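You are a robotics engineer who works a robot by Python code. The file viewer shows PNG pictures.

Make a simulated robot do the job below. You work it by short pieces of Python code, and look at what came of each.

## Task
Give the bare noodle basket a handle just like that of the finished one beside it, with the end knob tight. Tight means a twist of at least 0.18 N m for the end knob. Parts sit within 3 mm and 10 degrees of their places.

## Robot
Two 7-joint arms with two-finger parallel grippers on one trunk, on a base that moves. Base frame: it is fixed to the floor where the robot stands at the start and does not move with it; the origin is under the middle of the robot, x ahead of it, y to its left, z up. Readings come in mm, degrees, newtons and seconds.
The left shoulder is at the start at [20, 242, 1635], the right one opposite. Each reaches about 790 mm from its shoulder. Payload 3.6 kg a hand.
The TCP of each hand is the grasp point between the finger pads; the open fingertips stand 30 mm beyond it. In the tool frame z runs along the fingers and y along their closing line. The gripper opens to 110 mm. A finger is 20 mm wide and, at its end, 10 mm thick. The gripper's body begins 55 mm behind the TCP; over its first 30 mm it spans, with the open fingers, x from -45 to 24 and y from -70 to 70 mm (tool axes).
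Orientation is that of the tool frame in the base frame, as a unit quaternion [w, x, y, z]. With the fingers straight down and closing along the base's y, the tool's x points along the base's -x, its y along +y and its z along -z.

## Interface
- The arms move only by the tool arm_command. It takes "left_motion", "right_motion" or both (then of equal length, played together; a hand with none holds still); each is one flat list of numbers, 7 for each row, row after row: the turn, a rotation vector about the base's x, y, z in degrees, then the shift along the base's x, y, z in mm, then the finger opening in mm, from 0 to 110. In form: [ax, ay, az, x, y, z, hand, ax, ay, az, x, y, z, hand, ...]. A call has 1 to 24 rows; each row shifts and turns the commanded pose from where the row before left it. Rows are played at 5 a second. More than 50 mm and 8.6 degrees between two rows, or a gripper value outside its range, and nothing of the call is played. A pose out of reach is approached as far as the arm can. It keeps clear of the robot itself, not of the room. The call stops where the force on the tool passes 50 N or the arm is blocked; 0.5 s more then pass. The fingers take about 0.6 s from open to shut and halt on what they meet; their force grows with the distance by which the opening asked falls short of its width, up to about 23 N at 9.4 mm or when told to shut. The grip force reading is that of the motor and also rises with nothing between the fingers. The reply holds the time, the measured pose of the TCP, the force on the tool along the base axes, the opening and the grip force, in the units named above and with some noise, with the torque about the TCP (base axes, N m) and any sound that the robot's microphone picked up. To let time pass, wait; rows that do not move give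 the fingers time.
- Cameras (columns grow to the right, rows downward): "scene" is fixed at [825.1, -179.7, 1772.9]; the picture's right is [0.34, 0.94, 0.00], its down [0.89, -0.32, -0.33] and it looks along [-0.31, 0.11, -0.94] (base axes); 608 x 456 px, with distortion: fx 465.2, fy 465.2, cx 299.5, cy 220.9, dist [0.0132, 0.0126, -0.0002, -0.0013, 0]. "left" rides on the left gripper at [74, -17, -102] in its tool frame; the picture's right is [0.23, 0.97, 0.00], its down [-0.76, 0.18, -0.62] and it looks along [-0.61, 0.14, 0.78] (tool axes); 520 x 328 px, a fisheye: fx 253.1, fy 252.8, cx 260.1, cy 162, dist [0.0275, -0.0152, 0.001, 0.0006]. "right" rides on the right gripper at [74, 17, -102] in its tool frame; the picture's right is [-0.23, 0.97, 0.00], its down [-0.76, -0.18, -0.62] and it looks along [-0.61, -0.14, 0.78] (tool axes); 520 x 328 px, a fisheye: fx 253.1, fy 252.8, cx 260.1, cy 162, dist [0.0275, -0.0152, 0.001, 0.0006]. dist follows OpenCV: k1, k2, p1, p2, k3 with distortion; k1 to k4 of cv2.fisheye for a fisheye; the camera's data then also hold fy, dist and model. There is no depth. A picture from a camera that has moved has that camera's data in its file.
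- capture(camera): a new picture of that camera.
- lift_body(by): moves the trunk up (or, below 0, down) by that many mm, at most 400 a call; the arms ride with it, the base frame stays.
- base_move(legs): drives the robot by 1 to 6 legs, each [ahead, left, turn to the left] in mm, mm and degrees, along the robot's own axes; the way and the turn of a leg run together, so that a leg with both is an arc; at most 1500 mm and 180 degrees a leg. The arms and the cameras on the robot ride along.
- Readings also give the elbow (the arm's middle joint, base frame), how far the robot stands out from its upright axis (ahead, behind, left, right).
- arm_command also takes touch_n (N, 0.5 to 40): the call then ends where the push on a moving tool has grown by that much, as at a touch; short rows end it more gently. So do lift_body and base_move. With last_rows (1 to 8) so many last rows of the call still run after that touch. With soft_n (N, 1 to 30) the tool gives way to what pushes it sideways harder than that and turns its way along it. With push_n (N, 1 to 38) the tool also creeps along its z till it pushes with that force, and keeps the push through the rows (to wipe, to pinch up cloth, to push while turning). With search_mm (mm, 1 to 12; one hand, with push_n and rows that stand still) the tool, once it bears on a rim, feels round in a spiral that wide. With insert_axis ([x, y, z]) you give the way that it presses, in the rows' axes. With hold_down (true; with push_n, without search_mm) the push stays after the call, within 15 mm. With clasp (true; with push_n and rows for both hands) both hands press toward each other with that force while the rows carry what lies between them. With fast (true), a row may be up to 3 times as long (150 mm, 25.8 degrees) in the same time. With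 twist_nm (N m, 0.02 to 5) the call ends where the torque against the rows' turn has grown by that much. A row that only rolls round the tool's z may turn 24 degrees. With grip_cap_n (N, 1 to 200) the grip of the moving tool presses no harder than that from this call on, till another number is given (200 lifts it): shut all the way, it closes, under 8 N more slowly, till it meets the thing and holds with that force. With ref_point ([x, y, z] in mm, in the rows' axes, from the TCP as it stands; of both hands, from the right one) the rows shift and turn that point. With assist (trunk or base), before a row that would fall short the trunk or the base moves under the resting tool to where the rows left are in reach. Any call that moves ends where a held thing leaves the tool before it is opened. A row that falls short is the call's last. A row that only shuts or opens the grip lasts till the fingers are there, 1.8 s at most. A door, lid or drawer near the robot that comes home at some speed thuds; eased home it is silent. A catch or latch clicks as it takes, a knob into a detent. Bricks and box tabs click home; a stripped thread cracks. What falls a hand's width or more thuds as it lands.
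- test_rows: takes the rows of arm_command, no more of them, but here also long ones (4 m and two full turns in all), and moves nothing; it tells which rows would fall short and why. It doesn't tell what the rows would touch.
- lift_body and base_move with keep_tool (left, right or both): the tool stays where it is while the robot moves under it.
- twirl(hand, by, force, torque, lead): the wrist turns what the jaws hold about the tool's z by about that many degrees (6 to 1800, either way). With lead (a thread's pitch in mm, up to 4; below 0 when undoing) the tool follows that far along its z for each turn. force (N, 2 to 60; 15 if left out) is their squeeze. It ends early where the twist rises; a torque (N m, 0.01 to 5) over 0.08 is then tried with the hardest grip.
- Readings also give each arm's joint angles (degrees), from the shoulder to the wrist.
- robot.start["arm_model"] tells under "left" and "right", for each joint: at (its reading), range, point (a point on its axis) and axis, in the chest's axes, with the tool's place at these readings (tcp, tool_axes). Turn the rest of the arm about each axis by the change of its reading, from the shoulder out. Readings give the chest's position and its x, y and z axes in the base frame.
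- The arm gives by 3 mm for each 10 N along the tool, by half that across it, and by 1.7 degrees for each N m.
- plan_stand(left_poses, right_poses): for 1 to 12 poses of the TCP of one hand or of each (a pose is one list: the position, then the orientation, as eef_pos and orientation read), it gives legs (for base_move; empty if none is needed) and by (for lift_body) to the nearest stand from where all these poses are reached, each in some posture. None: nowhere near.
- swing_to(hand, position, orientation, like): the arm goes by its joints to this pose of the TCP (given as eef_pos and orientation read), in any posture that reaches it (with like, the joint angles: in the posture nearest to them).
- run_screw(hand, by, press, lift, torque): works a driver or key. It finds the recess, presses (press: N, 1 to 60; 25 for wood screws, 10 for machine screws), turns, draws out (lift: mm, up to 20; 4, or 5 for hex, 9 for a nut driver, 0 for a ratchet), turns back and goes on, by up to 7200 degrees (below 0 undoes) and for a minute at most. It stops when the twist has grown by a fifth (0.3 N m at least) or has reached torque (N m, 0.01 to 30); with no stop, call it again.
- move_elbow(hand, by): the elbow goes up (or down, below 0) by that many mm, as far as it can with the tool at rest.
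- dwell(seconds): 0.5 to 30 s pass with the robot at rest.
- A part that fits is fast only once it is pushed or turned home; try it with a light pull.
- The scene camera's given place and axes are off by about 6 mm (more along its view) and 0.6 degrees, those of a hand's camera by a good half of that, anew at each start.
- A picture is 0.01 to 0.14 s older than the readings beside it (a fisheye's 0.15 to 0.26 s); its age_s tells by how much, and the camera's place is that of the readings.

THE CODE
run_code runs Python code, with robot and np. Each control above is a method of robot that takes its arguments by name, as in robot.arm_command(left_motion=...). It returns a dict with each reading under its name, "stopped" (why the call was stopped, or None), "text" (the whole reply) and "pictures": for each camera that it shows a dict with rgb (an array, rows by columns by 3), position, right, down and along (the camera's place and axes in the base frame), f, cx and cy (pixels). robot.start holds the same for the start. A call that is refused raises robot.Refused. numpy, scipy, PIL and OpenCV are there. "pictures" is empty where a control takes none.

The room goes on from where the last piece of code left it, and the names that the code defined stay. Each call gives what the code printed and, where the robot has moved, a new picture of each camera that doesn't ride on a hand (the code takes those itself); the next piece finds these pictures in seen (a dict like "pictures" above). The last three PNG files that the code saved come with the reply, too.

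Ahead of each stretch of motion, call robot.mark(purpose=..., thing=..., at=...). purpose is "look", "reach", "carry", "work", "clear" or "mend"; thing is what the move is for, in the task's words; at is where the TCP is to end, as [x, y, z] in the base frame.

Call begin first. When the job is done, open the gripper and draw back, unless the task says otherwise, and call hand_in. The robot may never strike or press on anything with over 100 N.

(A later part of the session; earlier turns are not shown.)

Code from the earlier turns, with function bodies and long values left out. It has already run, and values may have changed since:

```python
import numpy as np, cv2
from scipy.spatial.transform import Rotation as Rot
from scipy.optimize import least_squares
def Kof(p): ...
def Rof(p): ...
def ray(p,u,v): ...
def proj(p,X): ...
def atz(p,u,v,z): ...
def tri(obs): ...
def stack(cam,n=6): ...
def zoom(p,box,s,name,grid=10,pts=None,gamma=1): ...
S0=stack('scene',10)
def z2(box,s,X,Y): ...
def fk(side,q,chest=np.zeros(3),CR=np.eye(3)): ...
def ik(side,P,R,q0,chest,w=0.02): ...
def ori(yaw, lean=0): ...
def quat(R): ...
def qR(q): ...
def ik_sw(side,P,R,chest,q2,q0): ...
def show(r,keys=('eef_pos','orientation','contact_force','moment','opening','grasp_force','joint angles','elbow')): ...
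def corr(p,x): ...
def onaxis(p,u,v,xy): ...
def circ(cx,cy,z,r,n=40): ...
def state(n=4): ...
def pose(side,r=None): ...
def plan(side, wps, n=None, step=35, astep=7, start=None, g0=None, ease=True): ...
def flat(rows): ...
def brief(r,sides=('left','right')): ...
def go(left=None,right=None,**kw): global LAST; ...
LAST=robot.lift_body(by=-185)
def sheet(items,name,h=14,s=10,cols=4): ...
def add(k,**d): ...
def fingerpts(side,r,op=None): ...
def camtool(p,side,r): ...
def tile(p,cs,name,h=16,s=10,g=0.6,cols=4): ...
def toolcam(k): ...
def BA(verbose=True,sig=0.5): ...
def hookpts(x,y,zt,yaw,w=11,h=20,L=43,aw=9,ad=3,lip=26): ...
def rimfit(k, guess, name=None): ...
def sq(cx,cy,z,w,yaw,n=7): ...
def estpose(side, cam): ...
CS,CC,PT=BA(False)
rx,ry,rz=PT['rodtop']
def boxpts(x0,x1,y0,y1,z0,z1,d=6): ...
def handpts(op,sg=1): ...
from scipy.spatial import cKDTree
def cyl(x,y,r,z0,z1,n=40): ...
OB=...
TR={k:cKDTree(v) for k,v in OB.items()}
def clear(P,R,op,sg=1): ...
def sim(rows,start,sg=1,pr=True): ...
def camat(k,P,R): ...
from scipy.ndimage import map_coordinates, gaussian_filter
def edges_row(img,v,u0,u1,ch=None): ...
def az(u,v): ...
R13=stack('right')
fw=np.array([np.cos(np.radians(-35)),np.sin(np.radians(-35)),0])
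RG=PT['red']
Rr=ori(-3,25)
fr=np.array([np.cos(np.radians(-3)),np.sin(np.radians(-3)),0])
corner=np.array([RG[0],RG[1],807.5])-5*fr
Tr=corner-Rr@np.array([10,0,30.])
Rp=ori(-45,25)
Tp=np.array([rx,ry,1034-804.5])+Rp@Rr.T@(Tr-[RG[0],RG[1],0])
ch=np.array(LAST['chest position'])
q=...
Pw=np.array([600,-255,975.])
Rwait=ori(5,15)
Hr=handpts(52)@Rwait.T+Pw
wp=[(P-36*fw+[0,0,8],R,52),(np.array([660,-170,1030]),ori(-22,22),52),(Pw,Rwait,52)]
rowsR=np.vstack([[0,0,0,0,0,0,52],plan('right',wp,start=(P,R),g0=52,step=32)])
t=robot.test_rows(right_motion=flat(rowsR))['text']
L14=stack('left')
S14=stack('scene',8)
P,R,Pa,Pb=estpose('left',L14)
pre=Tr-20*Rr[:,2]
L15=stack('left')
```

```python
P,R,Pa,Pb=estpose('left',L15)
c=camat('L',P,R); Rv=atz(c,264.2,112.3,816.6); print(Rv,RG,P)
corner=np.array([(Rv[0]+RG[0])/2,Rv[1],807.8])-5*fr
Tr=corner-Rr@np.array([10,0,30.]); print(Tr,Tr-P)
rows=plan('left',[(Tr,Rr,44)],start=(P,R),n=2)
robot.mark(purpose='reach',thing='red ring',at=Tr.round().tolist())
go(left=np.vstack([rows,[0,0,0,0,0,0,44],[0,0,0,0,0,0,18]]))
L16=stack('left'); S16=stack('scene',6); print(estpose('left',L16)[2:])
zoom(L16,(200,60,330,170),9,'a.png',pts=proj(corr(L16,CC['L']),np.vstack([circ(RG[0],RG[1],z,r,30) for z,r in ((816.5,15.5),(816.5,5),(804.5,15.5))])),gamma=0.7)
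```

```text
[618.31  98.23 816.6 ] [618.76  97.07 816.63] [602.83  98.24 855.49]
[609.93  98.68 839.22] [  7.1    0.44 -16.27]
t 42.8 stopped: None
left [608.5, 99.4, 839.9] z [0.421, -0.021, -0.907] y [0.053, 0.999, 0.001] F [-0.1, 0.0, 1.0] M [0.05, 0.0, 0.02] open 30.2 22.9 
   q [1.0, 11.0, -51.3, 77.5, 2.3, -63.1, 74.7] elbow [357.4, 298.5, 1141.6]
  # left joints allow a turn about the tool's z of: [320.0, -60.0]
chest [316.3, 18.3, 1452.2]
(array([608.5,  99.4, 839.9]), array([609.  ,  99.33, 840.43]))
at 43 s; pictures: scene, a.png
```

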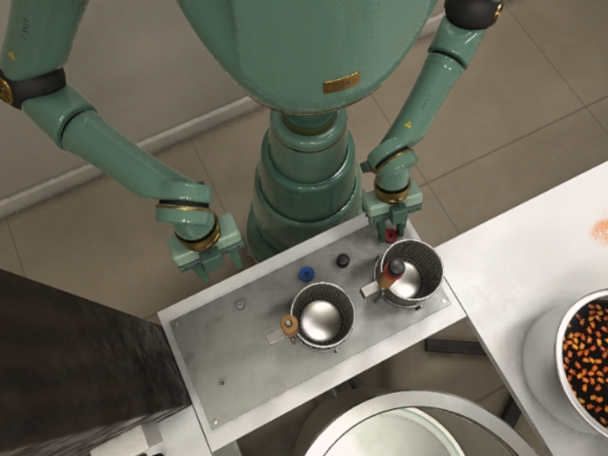

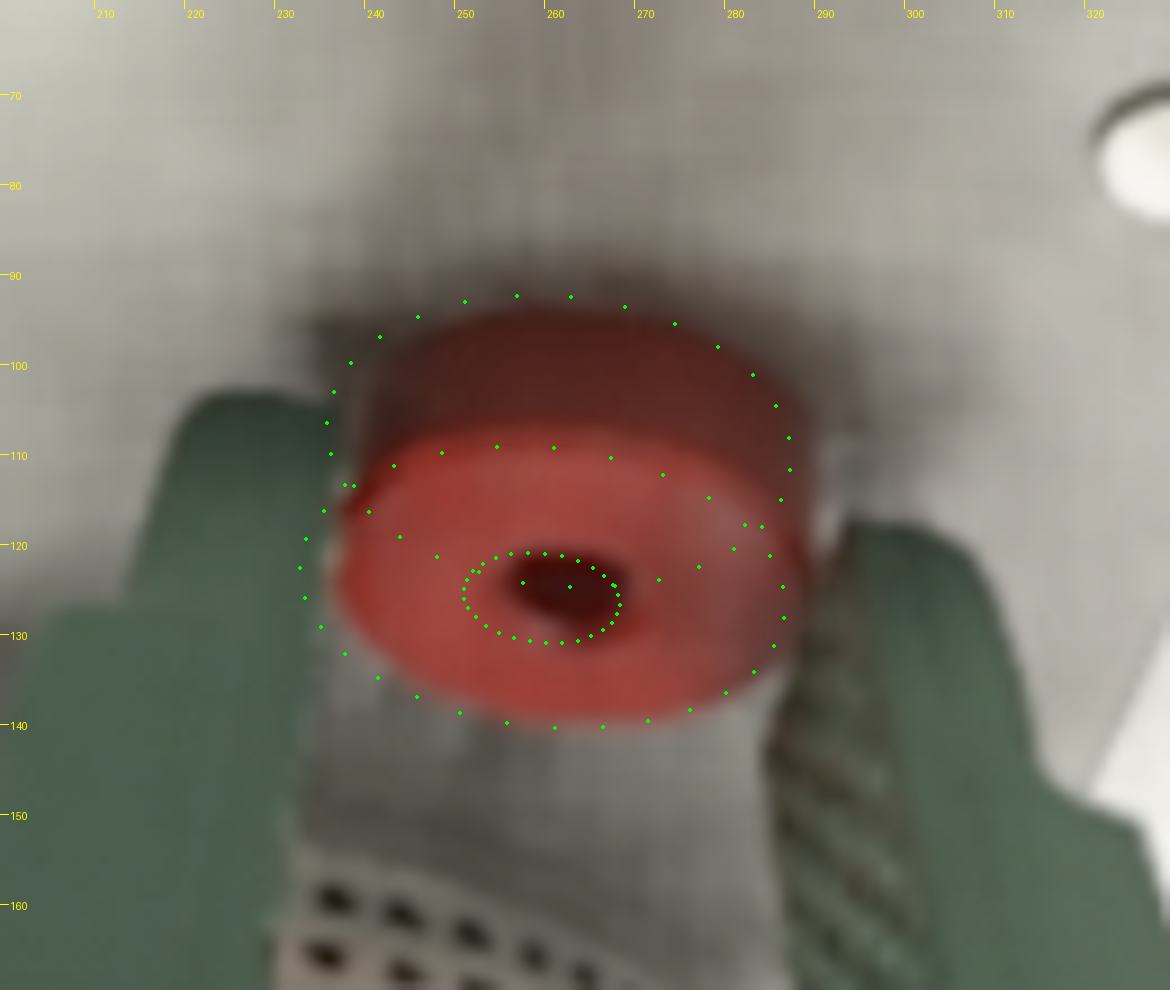

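```python
P,R,Pa,Pb=estpose('left',L16)
c=camat('L',P,R); Rv=atz(c,262.6,125,816.6); Rtool=R.T@(Rv-P); print(Rv,Rtool)
Rp=Rot.from_euler('z',-42,degrees=True).as_matrix()@R
Tp=np.array([rx,ry,1056+10+12])-Rp@Rtool; print(Tp)
def yawR(a,R): return Rot.from_euler('z',a,degrees=True).as_matrix()@R
wp=[(P+[0,0,25],R,18),(np.array([608,70,990]),yawR(-8,R),18),(np.array([660,-55,1098]),yawR(-28,R),18),(Tp+[-28,36,5],yawR(-39,R),18),(Tp,Rp,18)]
rows=plan('left',wp,start=(P,R),g0=18,step=36)
sim(rows,(P,R),-1); print(robot.test_rows(left_motion=flat(rows))['text'])
```

```text
[616.44  98.48 816.6 ] [ 2.93 -0.55 24.62]
[ 742.04 -166.89 1101.56]
[609.  99. 855.] 18 {'rod': 237.0, 'hook': 230.0, 'bare': 133.0, 'fin': 27.0, 'cab': 450.0, 'table': 18.0}
[609.  99. 882.] 18 {'rod': 235.0, 'hook': 233.0, 'bare': 135.0, 'fin': 28.0, 'cab': 449.0, 'table': 45.0}
[609.  94. 915.] 18 {'rod': 233.0, 'hook': 232.0, 'bare': 143.0, 'fin': 28.0, 'cab': 445.0, 'table': 78.0}
[608.  86. 947.] 18 {'rod': 228.0, 'hook': 233.0, 'bare': 144.0, 'fin': 27.0, 'cab': 438.0, 'table': 111.0}
[608.  75. 977.] 18 {'rod': 222.0, 'hook': 237.0, 'bare': 139.0, 'fin': 41.0, 'cab': 428.0, 'table': 140.0}
[ 609.   64. 1002.] 18 {'rod': 218.0, 'hook': 231.0, 'bare': 138.0, 'fin': 62.0, 'cab': 418.0, 'table': 166.0}
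[ 614.   46. 1028.] 18 {'rod': 210.0, 'hook': 218.0, 'bare': 137.0, 'fin': 77.0, 'cab': 401.0, 'table': 191.0}
[ 623.   22. 1052.] 18 {'rod': 188.0, 'hook': 203.0, 'bare': 138.0, 'fin': 60.0, 'cab': 379.0, 'table': 216.0}
[ 635.   -4. 1074.] 18 {'rod': 161.0, 'hook': 188.0, 'bare': 143.0, 'fin': 46.0, 'cab': 354.0, 'table': 237.0}
[ 648.  -31. 1090.] 18 {'rod': 135.0, 'hook': 174.0, 'bare': 147.0, 'fin': 45.0, 'cab': 328.0, 'table': 253.0}
[ 661.  -57. 1098.] 18 {'rod': 112.0, 'hook': 161.0, 'bare': 149.0, 'fin': 55.0, 'cab': 303.0, 'table': 262.0}
[ 677.  -82. 1103.] 18 {'rod': 88.0, 'hook': 149.0, 'bare': 150.0, 'fin': 67.0, 'cab': 279.0, 'table': 266.0}
[ 697. -109. 1106.] 18 {'rod': 60.0, 'hook': 138.0, 'bare': 153.0, 'fin': 79.0, 'cab': 254.0, 'table': 269.0}
[ 717. -134. 1107.] 18 {'rod': 36.0, 'hook': 128.0, 'bare': 154.0, 'fin': 91.0, 'cab': 229.0, 'table': 270.0}
[ 733. -156. 1104.] 18 {'rod': 22.0, 'hook': 123.0, 'bare': 151.0, 'fin': 106.0, 'cab': 207.0, 'table': 267.0}
[ 742. -167. 1102.] 18 {'rod': 15.0, 'hook': 120.0, 'bare': 149.0, 'fin': 115.0, 'cab': 196.0, 'table': 265.0}
every row is in reach
at 43 s; pictures: scene
```

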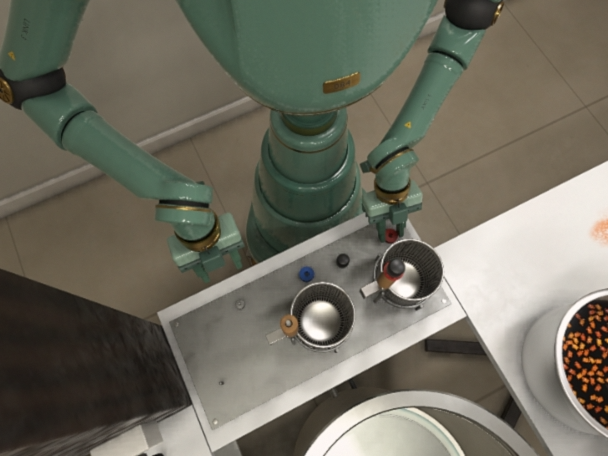

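```python
robot.mark(purpose='carry',thing='red ring onto the rod',at=Tp.round().tolist())
go(left=rows)
L17=stack('left'); S17=stack('scene',8); print(estpose('left',L17)[2:])
c=corr(L17,CC['L'])
zoom(L17,(200,20,330,170),7,'a.png',pts=proj(c,np.vstack([circ(rx,ry,z,r,20) for z,r in ((rz,4),(1034,12))])),gamma=0.8)
zoom(S17,(270,300,305,335),28,'b.png',pts=proj(CS['S'],np.vstack([circ(rx,ry,1078,5,16),circ(rx,ry,1078,15.5,30)])),gamma=0.7)
```

```text
t 46.5 stopped: None
left [745.7, -164.8, 1099.8] z [0.301, -0.301, -0.905] y [0.704, 0.71, -0.002] F [-0.2, 0.8, 0.0] M [-0.01, -0.03, 0.02] open 30.2 22.9 
   q [43.7, -16.8, -61.0, 64.2, 48.5, -89.8, 45.8] elbow [547.4, 141.9, 1248.7]
  # left joints allow a turn about the tool's z of: [230.0, 0.0]
chest [316.3, 19.7, 1452.3]
(array([ 745.7, -164.8, 1099.8]), array([ 743.78, -164.64, 1100.16]))
at 46 s; pictures: scene, a.png, b.png
```

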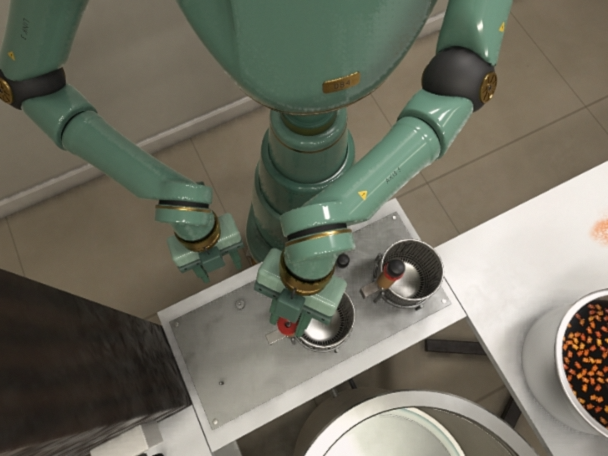

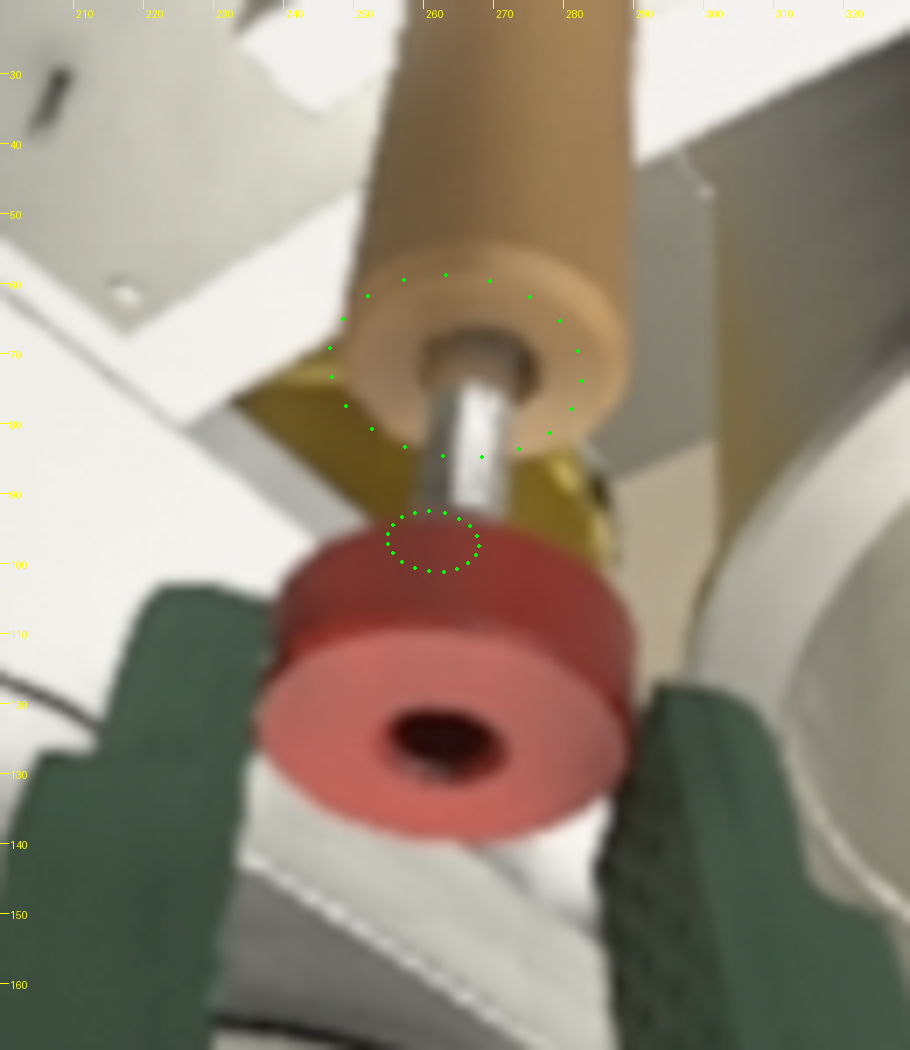

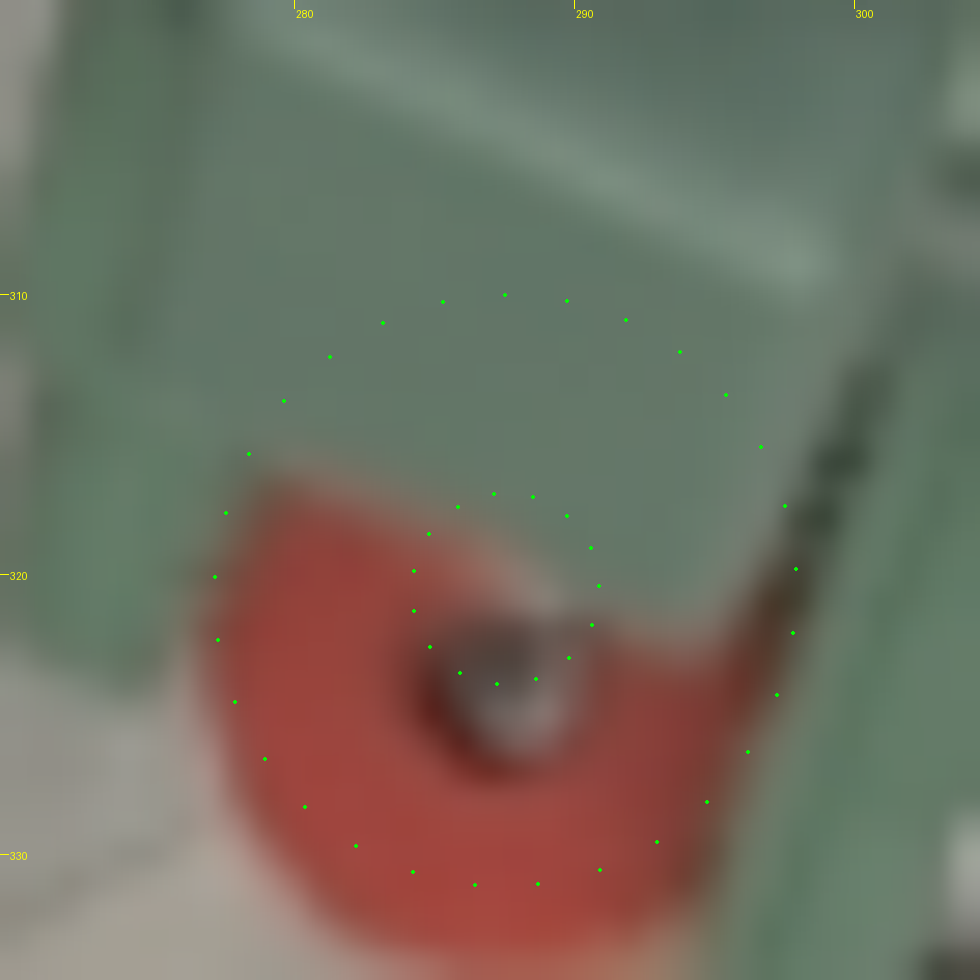

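```python
def redness(im):
    a=im.astype(float); return (a[...,0]-a[...,1])/(a[...,0]+a[...,1]+10)
def radial(img,c0,angs,r0,r1,thr=None):
    out=[]
    for a in np.radians(angs):
        rs=np.arange(r0,r1,0.05); u=c0[0]+rs*np.cos(a); v=c0[1]+rs*np.sin(a)
        p=map_coordinates(img,[v,u],order=3); th=(p[:10].mean()+p[-10:].mean())/2 if thr is None else thr
        i=np.where(np.sign(p-th)!=np.sign(p[0]-th))[0]
        if len(i): out.append((u[i[0]],v[i[0]]))
    return np.array(out)
rd=S17['rgb'][...,0].astype(float)-S17['rgb'][...,1]
E=radial(rd,(287,323.5),np.arange(10,200,10),7,13.5)
XY=np.array([atz(CS['S'],u,v,1075)[:2] for u,v in E])
s=least_squares(lambda x:np.hypot(*(XY-x[:2]).T)-x[2],[rx,ry,15],loss='soft_l1',f_scale=.3); print('scene ring',s.x,s.x[:2]-[rx,ry],s.fun.round(1))
s=least_squares(lambda x:np.hypot(*(XY-x[:2]).T)-15.7,[rx,ry],loss='soft_l1',f_scale=.3); print('r fixed',s.x-[rx,ry])
# same method on the ring as it lay
rd=S0['rgb'][...,0].astype(float)-S0['rgb'][...,1]
E=radial(rd,(389.5,235),np.arange(120,400,15),5,10.5); XY0=np.array([atz(CS['S'],u,v,812)[:2] for u,v in E])
print(least_squares(lambda x:np.hypot(*(XY0-x[:2]).T)-x[2],[618,97,15]).x)
P,R,Pa,Pb=estpose('left',L17); c=camat('L',P,R)
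wt=atz(c,268.2,71.3,1034); print('wood top via hand',wt,'ring top via hand',P+R@Rtool,'diff',P+R@Rtool-wt)
def tcirc(C,n,r,k=36):
    n=n/np.linalg.norm(n); a=np.cross(n,[0,1,0.]); a/=np.linalg.norm(a); b=np.cross(n,a); t=np.linspace(0,2*np.pi,k)
    return C+r*(np.cos(t)[:,None]*a+np.sin(t)[:,None]*b)
C=P+R@Rtool
for tilt,nm in ((0,'a.png'),(5,'b.png')):
    n=Rot.from_rotvec(R[:,1]*np.radians(tilt)).apply([0,0,1.])
    zoom(L17,(225,85,300,150),12,nm,pts=proj(c,np.vstack([tcirc(C,n,15),tcirc(C,n,5),tcirc(C-11.3*n,n,15)])),gamma=0.8)
```

```text
scene ring [ 752.28 -175.55   14.61] [ 5.12 -2.86] [ 0.  -0.6 -0.7 -0.4  0.4  0.7  0.8  0.6  0.2  0.  -0.2 -0.3 -0.4 -0.2 -0.3 -0.2  0.1  0.8  1.1]
r fixed [ 4.12 -2.05]
[618.13  97.9   15.9 ]
wood top via hand [ 748.13 -169.87 1034.  ] ring top via hand [ 749.89 -170.68 1076.46] diff [ 1.75 -0.82 42.46]
at 46 s; pictures: a.png, b.png
```

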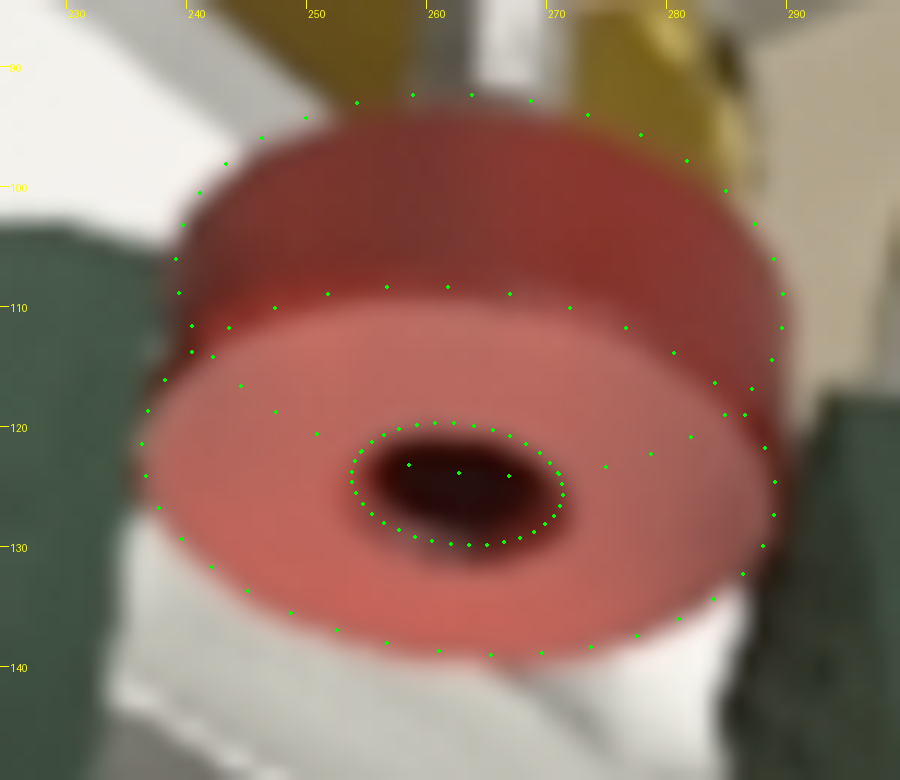

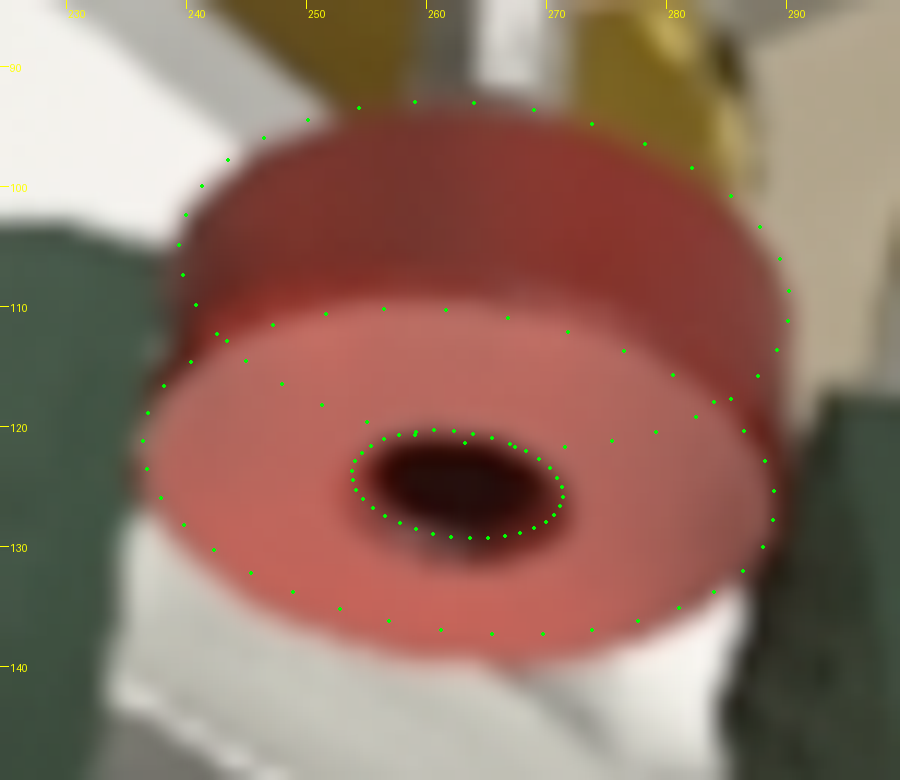

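```python
robot.mark(purpose='carry',thing='red ring onto the rod',at=[741,-163,1070])
rows=[[0,0,0,-3.0,1.6,-2,18],[0,0,0,-1.0,0.5,-2,18]]+[[0,0,0,0,0,-3,18]]*3+[[0,0,0,0,0,-4,18]]*3+[[0,0,0,0,0,-2,18]]*5
go(left=rows,touch_n=3.5)
L18=stack('left'); S18=stack('scene',8); print(estpose('left',L18)[2:])
zoom(L18,(200,40,330,190),7,'a.png',gamma=0.8)
zoom(S18,(270,300,305,335),28,'b.png',pts=proj(CS['S'],np.vstack([circ(rx,ry,1056,4,16),circ(rx,ry,1046,15.5,30)])),gamma=0.7)
```

```text
t 48.3 stopped: stopped in row 7 (left hand): the force on the tool changed by as much as was asked; the commanded pose now lies on the row's line, as far along as the tool got
left [739.2, -166.9, 1090.8] z [0.299, -0.3, -0.906] y [0.702, 0.712, -0.004] F [-0.2, -0.7, -0.1] M [0.02, -0.01, 0.0] open 30.2 23.1 
   q [42.6, -16.4, -61.6, 64.7, 47.4, -88.9, 45.9] elbow [542.8, 142.6, 1245.9]
  # left joints allow a turn about the tool's z of: [230.0, 0.0]
  # stopped in row 7 (left hand): the force on the tool changed by as much as was asked; the commanded pose now lies on the row's line, as far along as the tool got
chest [316.1, 19.6, 1452.3]
(array([ 739.2, -166.9, 1090.8]), array([ 737.55, -164.63, 1091.3 ]))
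at 48 s; pictures: scene, a.png, b.png
```

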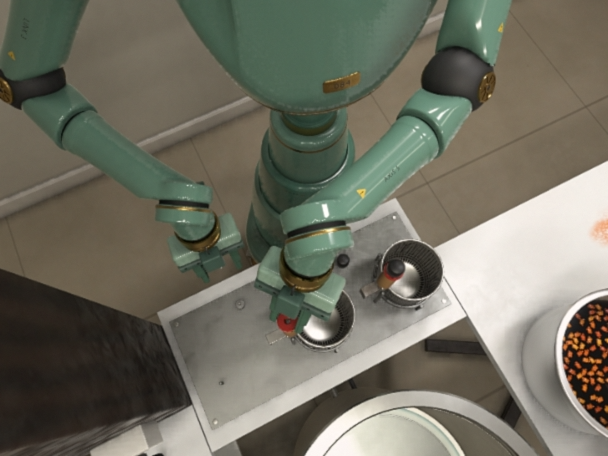

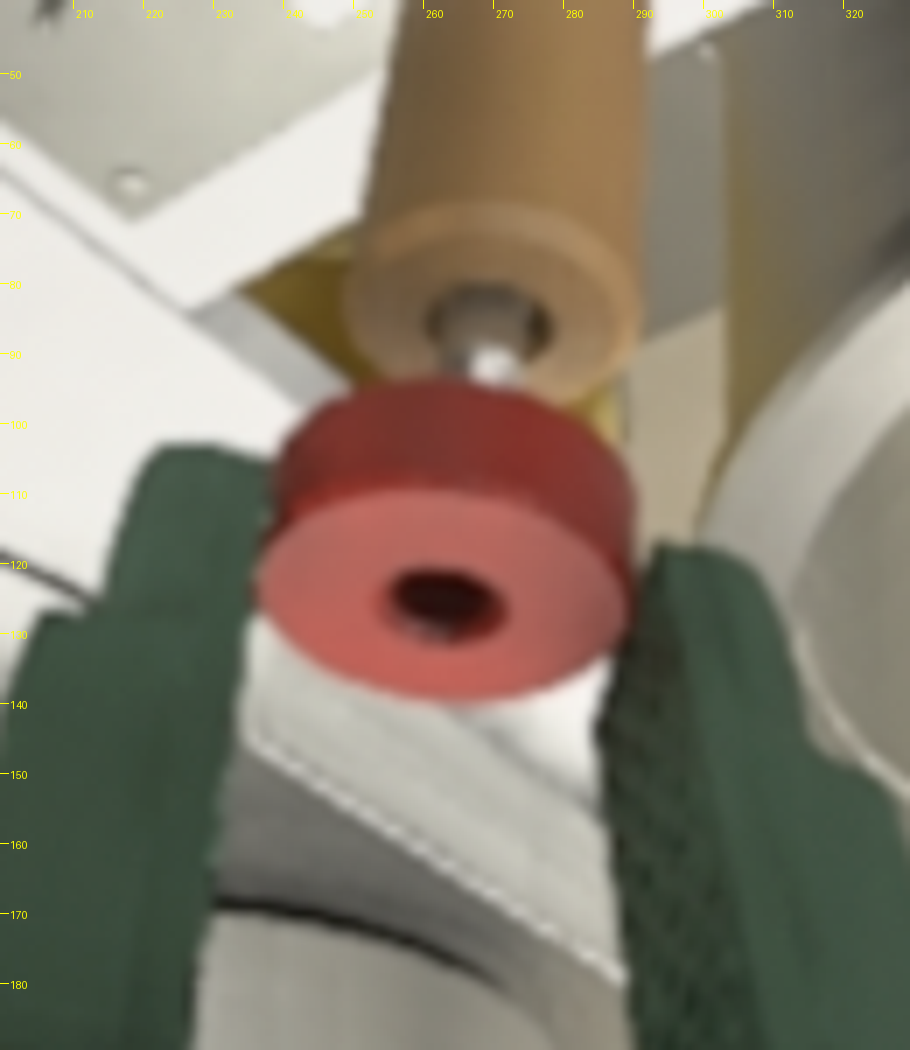

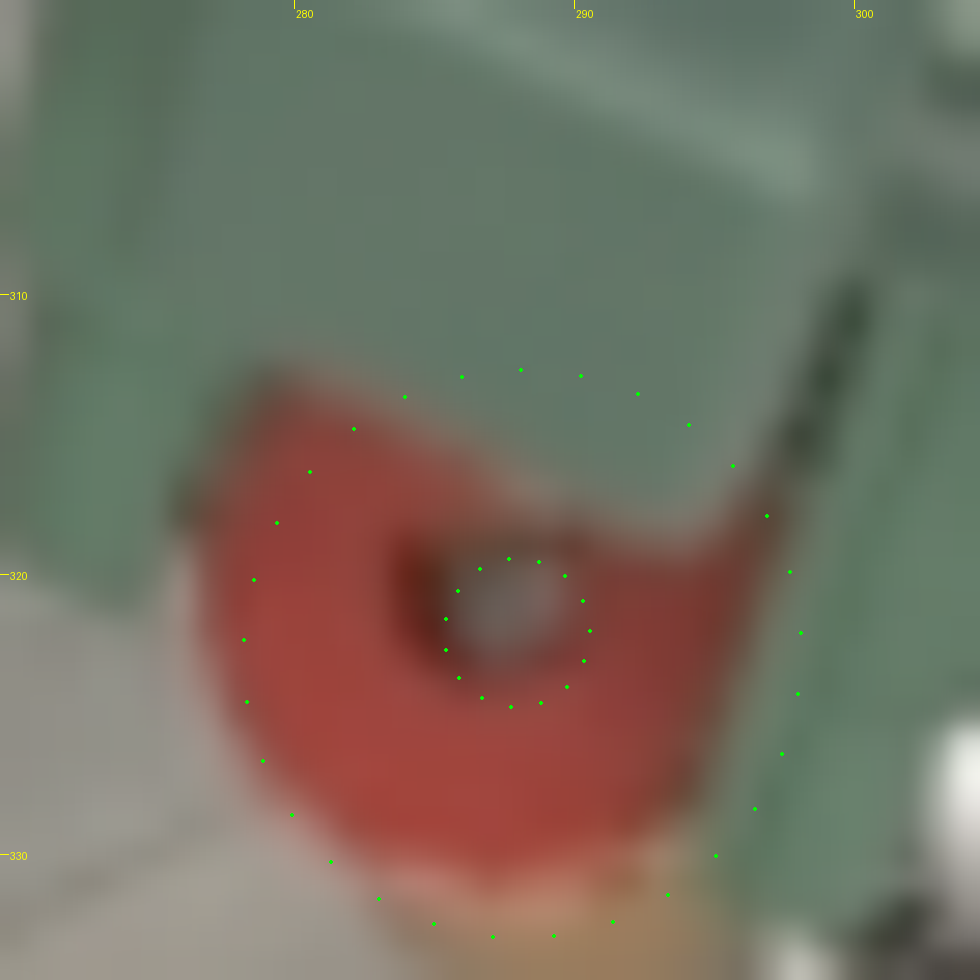

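```python
def scene_ring(S,z):
    rd=S['rgb'][...,0].astype(float)-S['rgb'][...,1]
    c0=proj(CS['S'],[rx,ry,z]); E=radial(rd,c0,np.arange(15,200,10),6.5,13.5)
    XY=np.array([atz(CS['S'],u,v,z)[:2] for u,v in E])
    return least_squares(lambda x:np.hypot(*(XY-x[:2]).T)-15.3,[rx,ry],loss='soft_l1',f_scale=.3).x-[rx,ry]
print('scene',scene_ring(S17,1075),scene_ring(S18,1066))
def lateral(L):
    c=corr(L,CC['L']); im=L['rgb']
    def az(u,v): d=ray(c,u,v)[1]; return np.arctan2(d[1],d[0])
    return c,az
for L,wr in ((L17,[(22,257,290.5),(30,255.5,290.5),(38,254,290.5),(60,250,290)]),(L18,[(42,256.5,292),(50,254.7,292),(58,253,292),(64,252,292)])):
    c,az=lateral(L); im=L['rgb']
    aw=np.array([[az(edges_row(im,v,a-3,a+3),v),az(edges_row(im,v,b-3,b+3),v)] for v,a,b in wr])
    ar=np.array([az(edges_row(im,109,235.5,241),109),az(edges_row(im,112,287,292),112)])
    print(np.degrees(aw.mean(1)),np.degrees(ar.mean()),np.degrees(az(262.9,125.6)),'wood dia',np.diff(aw).T*117,'lat wood-ring',(aw.mean()-az(262.9,125.6))*117)
P,R,Pa,Pb=estpose('left',L18); c=camat('L',P,R)
C=P+R@Rtool; o,d=ray(c,262.9,125.6); C=o+d*((C-o)@d)
for dz in (33,34,35): print(dz,C-atz(c,269.5,85.7,C[2]-dz))
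```

```text
scene [ 2.31 -1.68] [-0.76 -1.5 ]
[-36.3  -36.49 -36.36 -36.27] -35.903430242727296 -36.053924326741914 wood dia [[27.02 27.22 27.39 28.1 ]] lat wood-ring -0.6159724674380844
[-35.28 -35.39 -35.32 -35.34] -36.07917730508147 -36.019227468314725 wood dia [[26.93 26.34 26.51 26.42]] lat wood-ring 1.4080669096223581
33 [-1.89 -0.24 33.  ]
34 [-2.74  0.36 34.  ]
35 [-3.58  0.96 35.  ]
at 48 s; pictures: none, as the robot has not moved
```

```python
robot.mark(purpose='carry',thing='red ring onto the rod',at=[740,-165,1070])
rows=[[0,0,0,1.3,1.1,0.3,18],[0,0,0,0,0,-1.5,18],[0,0,0,0,0,-2,18]]+[[0,0,0,0,0,-3,18]]*5+[[0,0,0,0,0,-2,18]]*4
go(left=rows,touch_n=4)
L19=stack('left'); S19=stack('scene',8); print(estpose('left',L19)[2:])
zoom(L19,(200,40,330,190),7,'a.png',gamma=0.8)
zoom(S19,(270,300,305,335),28,'b.png',pts=proj(CS['S'],np.vstack([circ(rx,ry,1056,4,16),circ(rx,ry,1046,15.5,30)])),gamma=0.7)
```

```text
t 51.0 stopped: stopped in row 11 (left hand): the force on the tool changed by as much as was asked; the commanded pose now lies on the row's line, as far along as the tool got
left [739.8, -164.2, 1070.7] z [0.302, -0.302, -0.904] y [0.704, 0.71, -0.002] F [-0.3, 0.1, 2.1] M [0.01, -0.05, 0.01] open 30.2 23.1 
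   q [42.8, -16.1, -64.1, 61.2, 46.6, -83.6, 44.5] elbow [542.2, 147.9, 1246.8]
  # left joints allow a turn about the tool's z of: [230.0, 0.0]
  # stopped in row 11 (left hand): the force on the tool changed by as much as was asked; the commanded pose now lies on the row's line, as far along as the tool got
chest [315.2, 19.0, 1454.1]
(array([ 739.8, -164.2, 1070.7]), array([ 739.02, -164.05, 1071.32]))
at 51 s; pictures: scene, a.png, b.png
```

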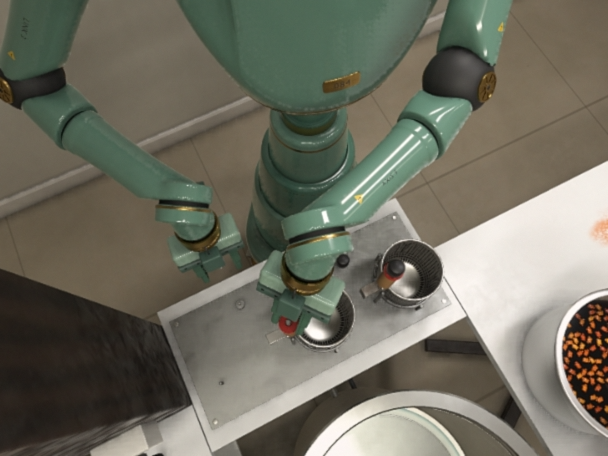

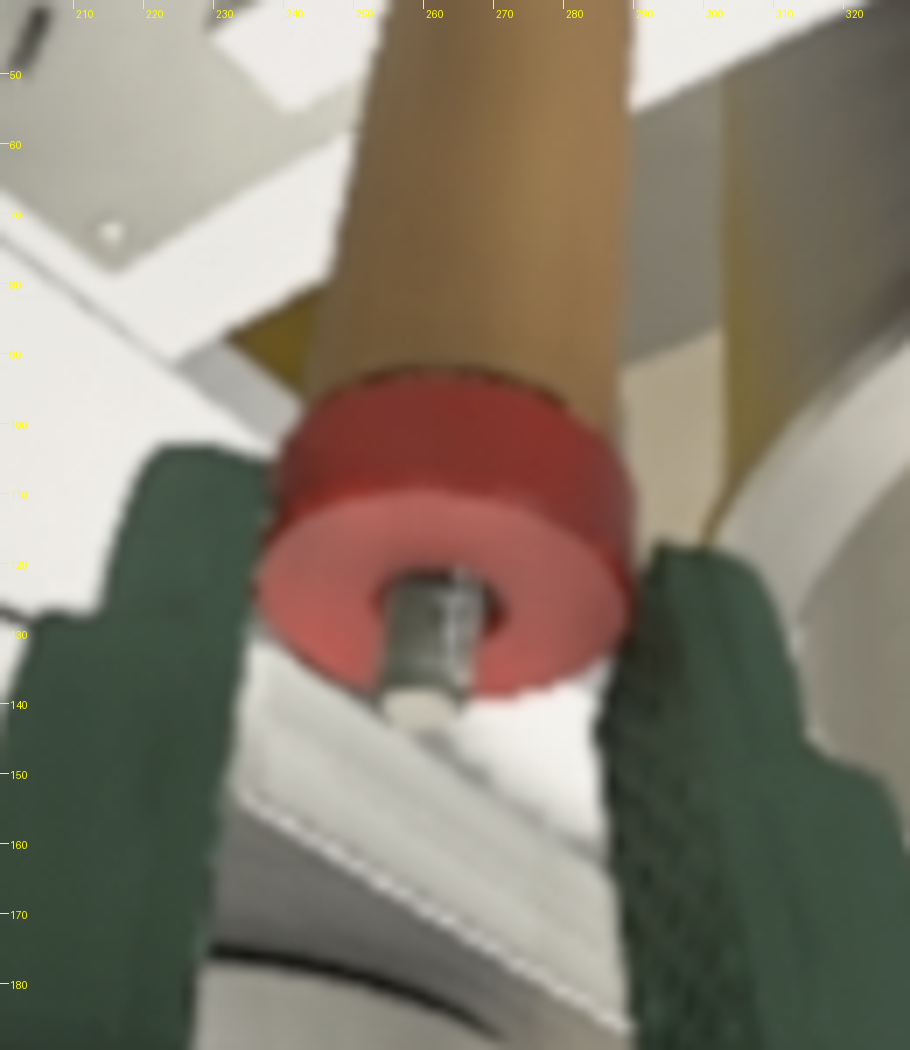

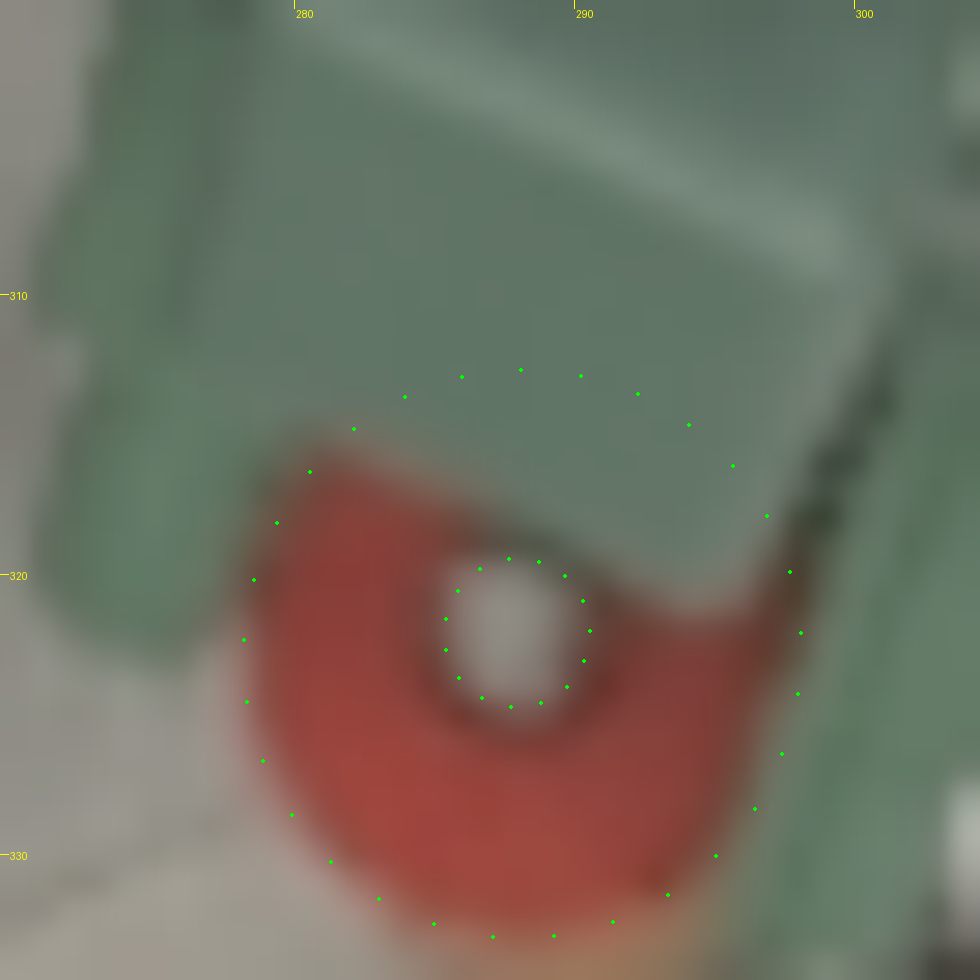

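```python
OB['rod']=np.vstack([cyl(rx,ry,4,1030,1056,10),cyl(rx,ry,13.5,950,1034,24),cyl(rx,ry,15.5,1034,1045,24)]); TR['rod']=cKDTree(OB['rod'])
P,R,Pa,Pb=estpose('left',L19)
Pl=np.array([585,215,1110.])
wp=[(P-36*R[:,2],R,48),(np.array([670,-50,1128]),ori(-33,25),55),(Pl,ori(-8,25),60)]
rows=np.vstack([[0,0,0,0,0,0,48],plan('left',wp,start=(P,R),g0=48,step=40)])
sim(rows,(P,R),-1); t=robot.test_rows(left_motion=flat(rows))['text']; print(t)
assert 'every row is in reach' in t
robot.mark(purpose='clear',thing='red ring',at=Pl.tolist())
go(left=rows)
KN=PT['knob']
for yaw in (0,5,9,13,18): print(yaw,clear(np.array([KN[0],KN[1],840]),ori(yaw,0),46))
S20=stack('scene',8)
zoom(S20,(270,300,305,335),28,'b.png',pts=proj(CS['S'],np.vstack([circ(rx,ry,1056,4,16),circ(rx,ry,1046,15.5,30)])),gamma=0.7)
zoom(S20,(325,245,360,280),28,'a.png',pts=proj(CS['S'],np.vstack([circ(KN[0],KN[1],825,13,24),circ(KN[0],KN[1],805,13,24)])),gamma=0.7)
```

```text
[ 739. -164. 1071.] 48 {'rod': 8.0, 'hook': 90.0, 'bare': 119.0, 'fin': 95.0, 'cab': 199.0, 'table': 235.0}
[ 735. -160. 1088.] 48 {'rod': 17.0, 'hook': 108.0, 'bare': 136.0, 'fin': 99.0, 'cab': 203.0, 'table': 252.0}
[ 725. -149. 1107.] 49 {'rod': 35.0, 'hook': 128.0, 'bare': 155.0, 'fin': 101.0, 'cab': 215.0, 'table': 270.0}
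[ 709. -124. 1117.] 51 {'rod': 53.0, 'hook': 143.0, 'bare': 165.0, 'fin': 94.0, 'cab': 238.0, 'table': 281.0}
[ 690.  -92. 1125.] 53 {'rod': 80.0, 'hook': 162.0, 'bare': 172.0, 'fin': 67.0, 'cab': 270.0, 'table': 288.0}
[ 673.  -58. 1128.] 55 {'rod': 107.0, 'hook': 179.0, 'bare': 177.0, 'fin': 42.0, 'cab': 303.0, 'table': 291.0}
[ 660.  -26. 1128.] 55 {'rod': 133.0, 'hook': 195.0, 'bare': 182.0, 'fin': 35.0, 'cab': 333.0, 'table': 292.0}
[ 647.    5. 1128.] 56 {'rod': 161.0, 'hook': 216.0, 'bare': 189.0, 'fin': 42.0, 'cab': 364.0, 'table': 291.0}
[ 635.   37. 1127.] 57 {'rod': 191.0, 'hook': 239.0, 'bare': 201.0, 'fin': 62.0, 'cab': 395.0, 'table': 291.0}
[ 623.   69. 1126.] 57 {'rod': 221.0, 'hook': 264.0, 'bare': 214.0, 'fin': 83.0, 'cab': 426.0, 'table': 290.0}
[ 613.  102. 1124.] 58 {'rod': 253.0, 'hook': 290.0, 'bare': 230.0, 'fin': 100.0, 'cab': 458.0, 'table': 288.0}
[ 603.  136. 1121.] 59 {'rod': 285.0, 'hook': 318.0, 'bare': 249.0, 'fin': 121.0, 'cab': 491.0, 'table': 285.0}
[ 594.  170. 1117.] 59 {'rod': 317.0, 'hook': 346.0, 'bare': 270.0, 'fin': 146.0, 'cab': 525.0, 'table': 281.0}
[ 588.  199. 1113.] 60 {'rod': 345.0, 'hook': 371.0, 'bare': 290.0, 'fin': 169.0, 'cab': 554.0, 'table': 276.0}
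[ 585.  215. 1110.] 60 {'rod': 360.0, 'hook': 385.0, 'bare': 301.0, 'fin': 183.0, 'cab': 569.0, 'table': 274.0}
every row is in reach
t 55.1 stopped: None
left [587.3, 216.1, 1111.3] z [0.413, -0.062, -0.909] y [0.138, 0.99, -0.005] F [-0.1, 0.5, 1.0] M [-0.01, 0.03, 0.05] open 59.4 0.0 
   q [-2.6, 42.7, -35.9, 143.8, 51.7, -113.6, 84.5] elbow [352.3, 459.3, 1214.2]
  # left joints allow a turn about the tool's z of: [310.0, -130.0]
chest [315.3, 19.4, 1454.3]
0 {'rod': 105.0, 'hook': 99.0, 'bare': 16.0, 'fin': 2.0, 'cab': 325.0, 'table': 5.0}
5 {'rod': 103.0, 'hook': 98.0, 'bare': 11.0, 'fin': 5.0, 'cab': 326.0, 'table': 5.0}
9 {'rod': 103.0, 'hook': 97.0, 'bare': 9.0, 'fin': 9.0, 'cab': 326.0, 'table': 5.0}
13 {'rod': 103.0, 'hook': 96.0, 'bare': 6.0, 'fin': 12.0, 'cab': 325.0, 'table': 5.0}
18 {'rod': 103.0, 'hook': 97.0, 'bare': 4.0, 'fin': 18.0, 'cab': 324.0, 'table': 5.0}
at 55 s; pictures: scene, b.png, a.png
```

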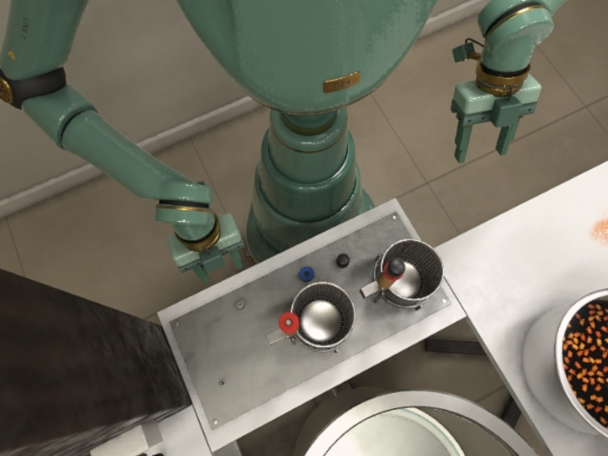

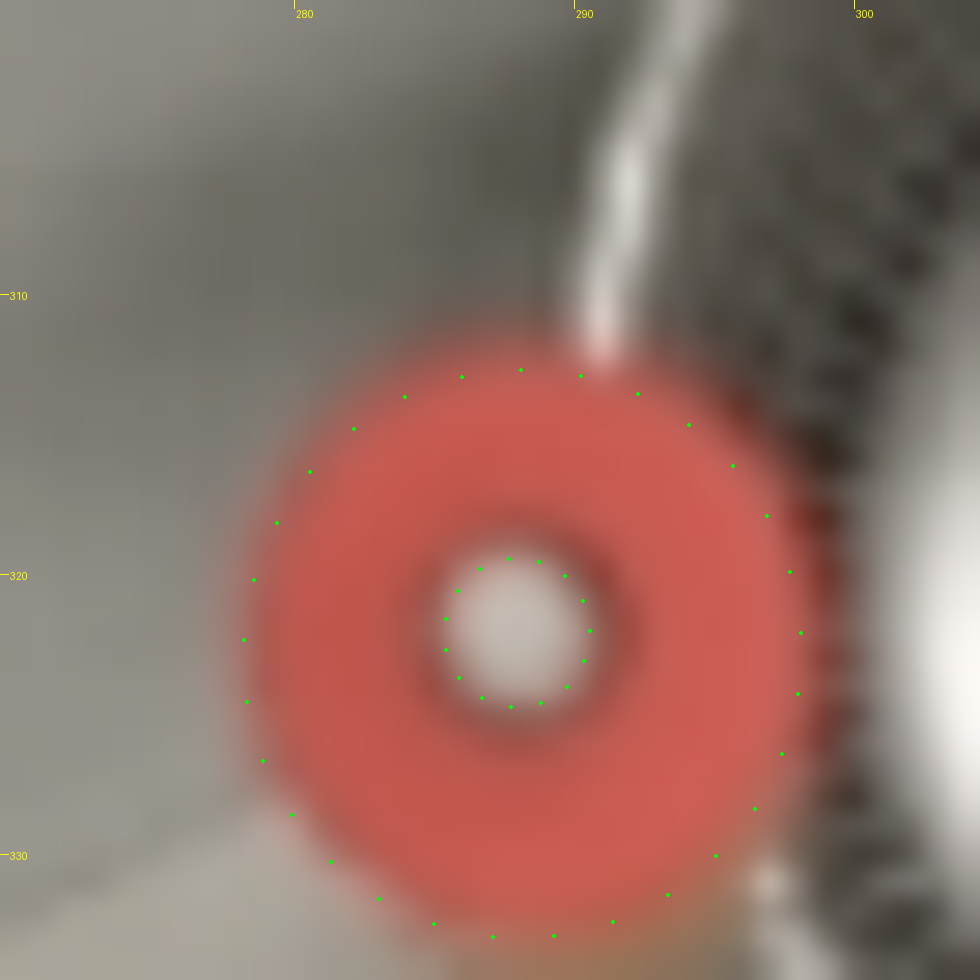

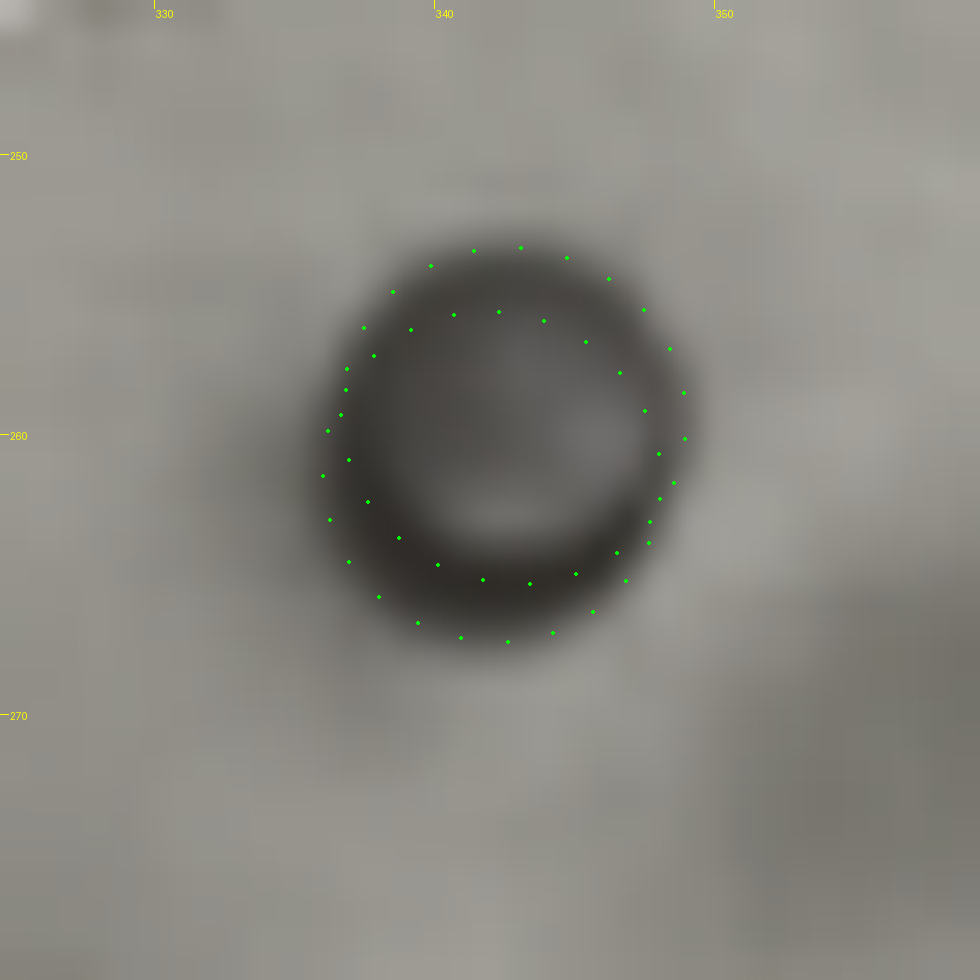

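```python
R20=stack('right',2); P,R,Pa,Pb=estpose('right',R20); print(Pa,Pb)
Rk=ori(9,0)
wp=[(np.array([612,-120,962]),ori(8,6),50),(np.array([632,-28,915]),Rk,48),(np.array([KN[0],KN[1],866]),Rk,46)]
rows=plan('right',wp,start=(P,R),g0=52,step=34)
sim(rows,(P,R)); t=robot.test_rows(right_motion=flat(rows))['text']; print(t)
assert 'every row is in reach' in t
robot.mark(purpose='reach',thing='end knob',at=[637,-20,866])
go(right=rows)
R21=stack('right'); S21=stack('scene',8); print(estpose('right',R21)[2:])
zoom(R21,(190,40,330,160),8,'a.png',pts=proj(corr(R21,CC['R']),np.vstack([circ(KN[0],KN[1],z,r,30) for z,r in ((828.4,10),(825,13),(805,13))])),gamma=0.6)
zoom(S21,(290,190,420,320),8,'b.png',gamma=0.7)
```

```text
[ 601.2 -256.   975.7] [ 602.21 -255.57  975.46]
[ 602. -241.  975.] 52 {'rod': 111.0, 'hook': 122.0, 'bare': 100.0, 'fin': 201.0, 'cab': 111.0, 'table': 139.0}
[ 603. -215.  974.] 51 {'rod': 100.0, 'hook': 119.0, 'bare': 86.0, 'fin': 179.0, 'cab': 138.0, 'table': 138.0}
[ 605. -184.  971.] 51 {'rod': 92.0, 'hook': 114.0, 'bare': 73.0, 'fin': 155.0, 'cab': 168.0, 'table': 135.0}
[ 608. -154.  968.] 51 {'rod': 85.0, 'hook': 107.0, 'bare': 65.0, 'fin': 131.0, 'cab': 197.0, 'table': 131.0}
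[ 611. -126.  963.] 50 {'rod': 86.0, 'hook': 101.0, 'bare': 61.0, 'fin': 108.0, 'cab': 225.0, 'table': 127.0}
[616. -95. 956.] 50 {'rod': 85.0, 'hook': 102.0, 'bare': 49.0, 'fin': 87.0, 'cab': 254.0, 'table': 120.0}
[622. -63. 944.] 49 {'rod': 87.0, 'hook': 101.0, 'bare': 41.0, 'fin': 63.0, 'cab': 285.0, 'table': 108.0}
[629. -37. 927.] 48 {'rod': 94.0, 'hook': 100.0, 'bare': 39.0, 'fin': 45.0, 'cab': 310.0, 'table': 92.0}
[633. -25. 907.] 48 {'rod': 99.0, 'hook': 99.0, 'bare': 40.0, 'fin': 36.0, 'cab': 321.0, 'table': 72.0}
[636. -20. 882.] 47 {'rod': 102.0, 'hook': 100.0, 'bare': 20.0, 'fin': 21.0, 'cab': 326.0, 'table': 47.0}
[637. -20. 866.] 46 {'rod': 102.0, 'hook': 98.0, 'bare': 12.0, 'fin': 13.0, 'cab': 326.0, 'table': 31.0}
every row is in reach
t 57.9 stopped: None
right [635.2, -19.9, 866.5] z [-0.008, -0.003, -1.0] y [-0.157, 0.988, -0.001] F [0.4, -0.1, -0.1] M [0.0, 0.0, -0.01] open 46.0 0.1 
   q [15.8, -0.4, -47.4, 64.1, 37.7, -89.8, 60.4] elbow [432.6, -199.8, 1158.6]
  # right joints allow a turn about the tool's z of: [40.0, -250.0]
chest [315.7, 19.0, 1455.0]
(array([635.2, -19.9, 866.5]), array([635.55, -20.04, 867.18]))
at 58 s; pictures: scene, a.png, b.png
```

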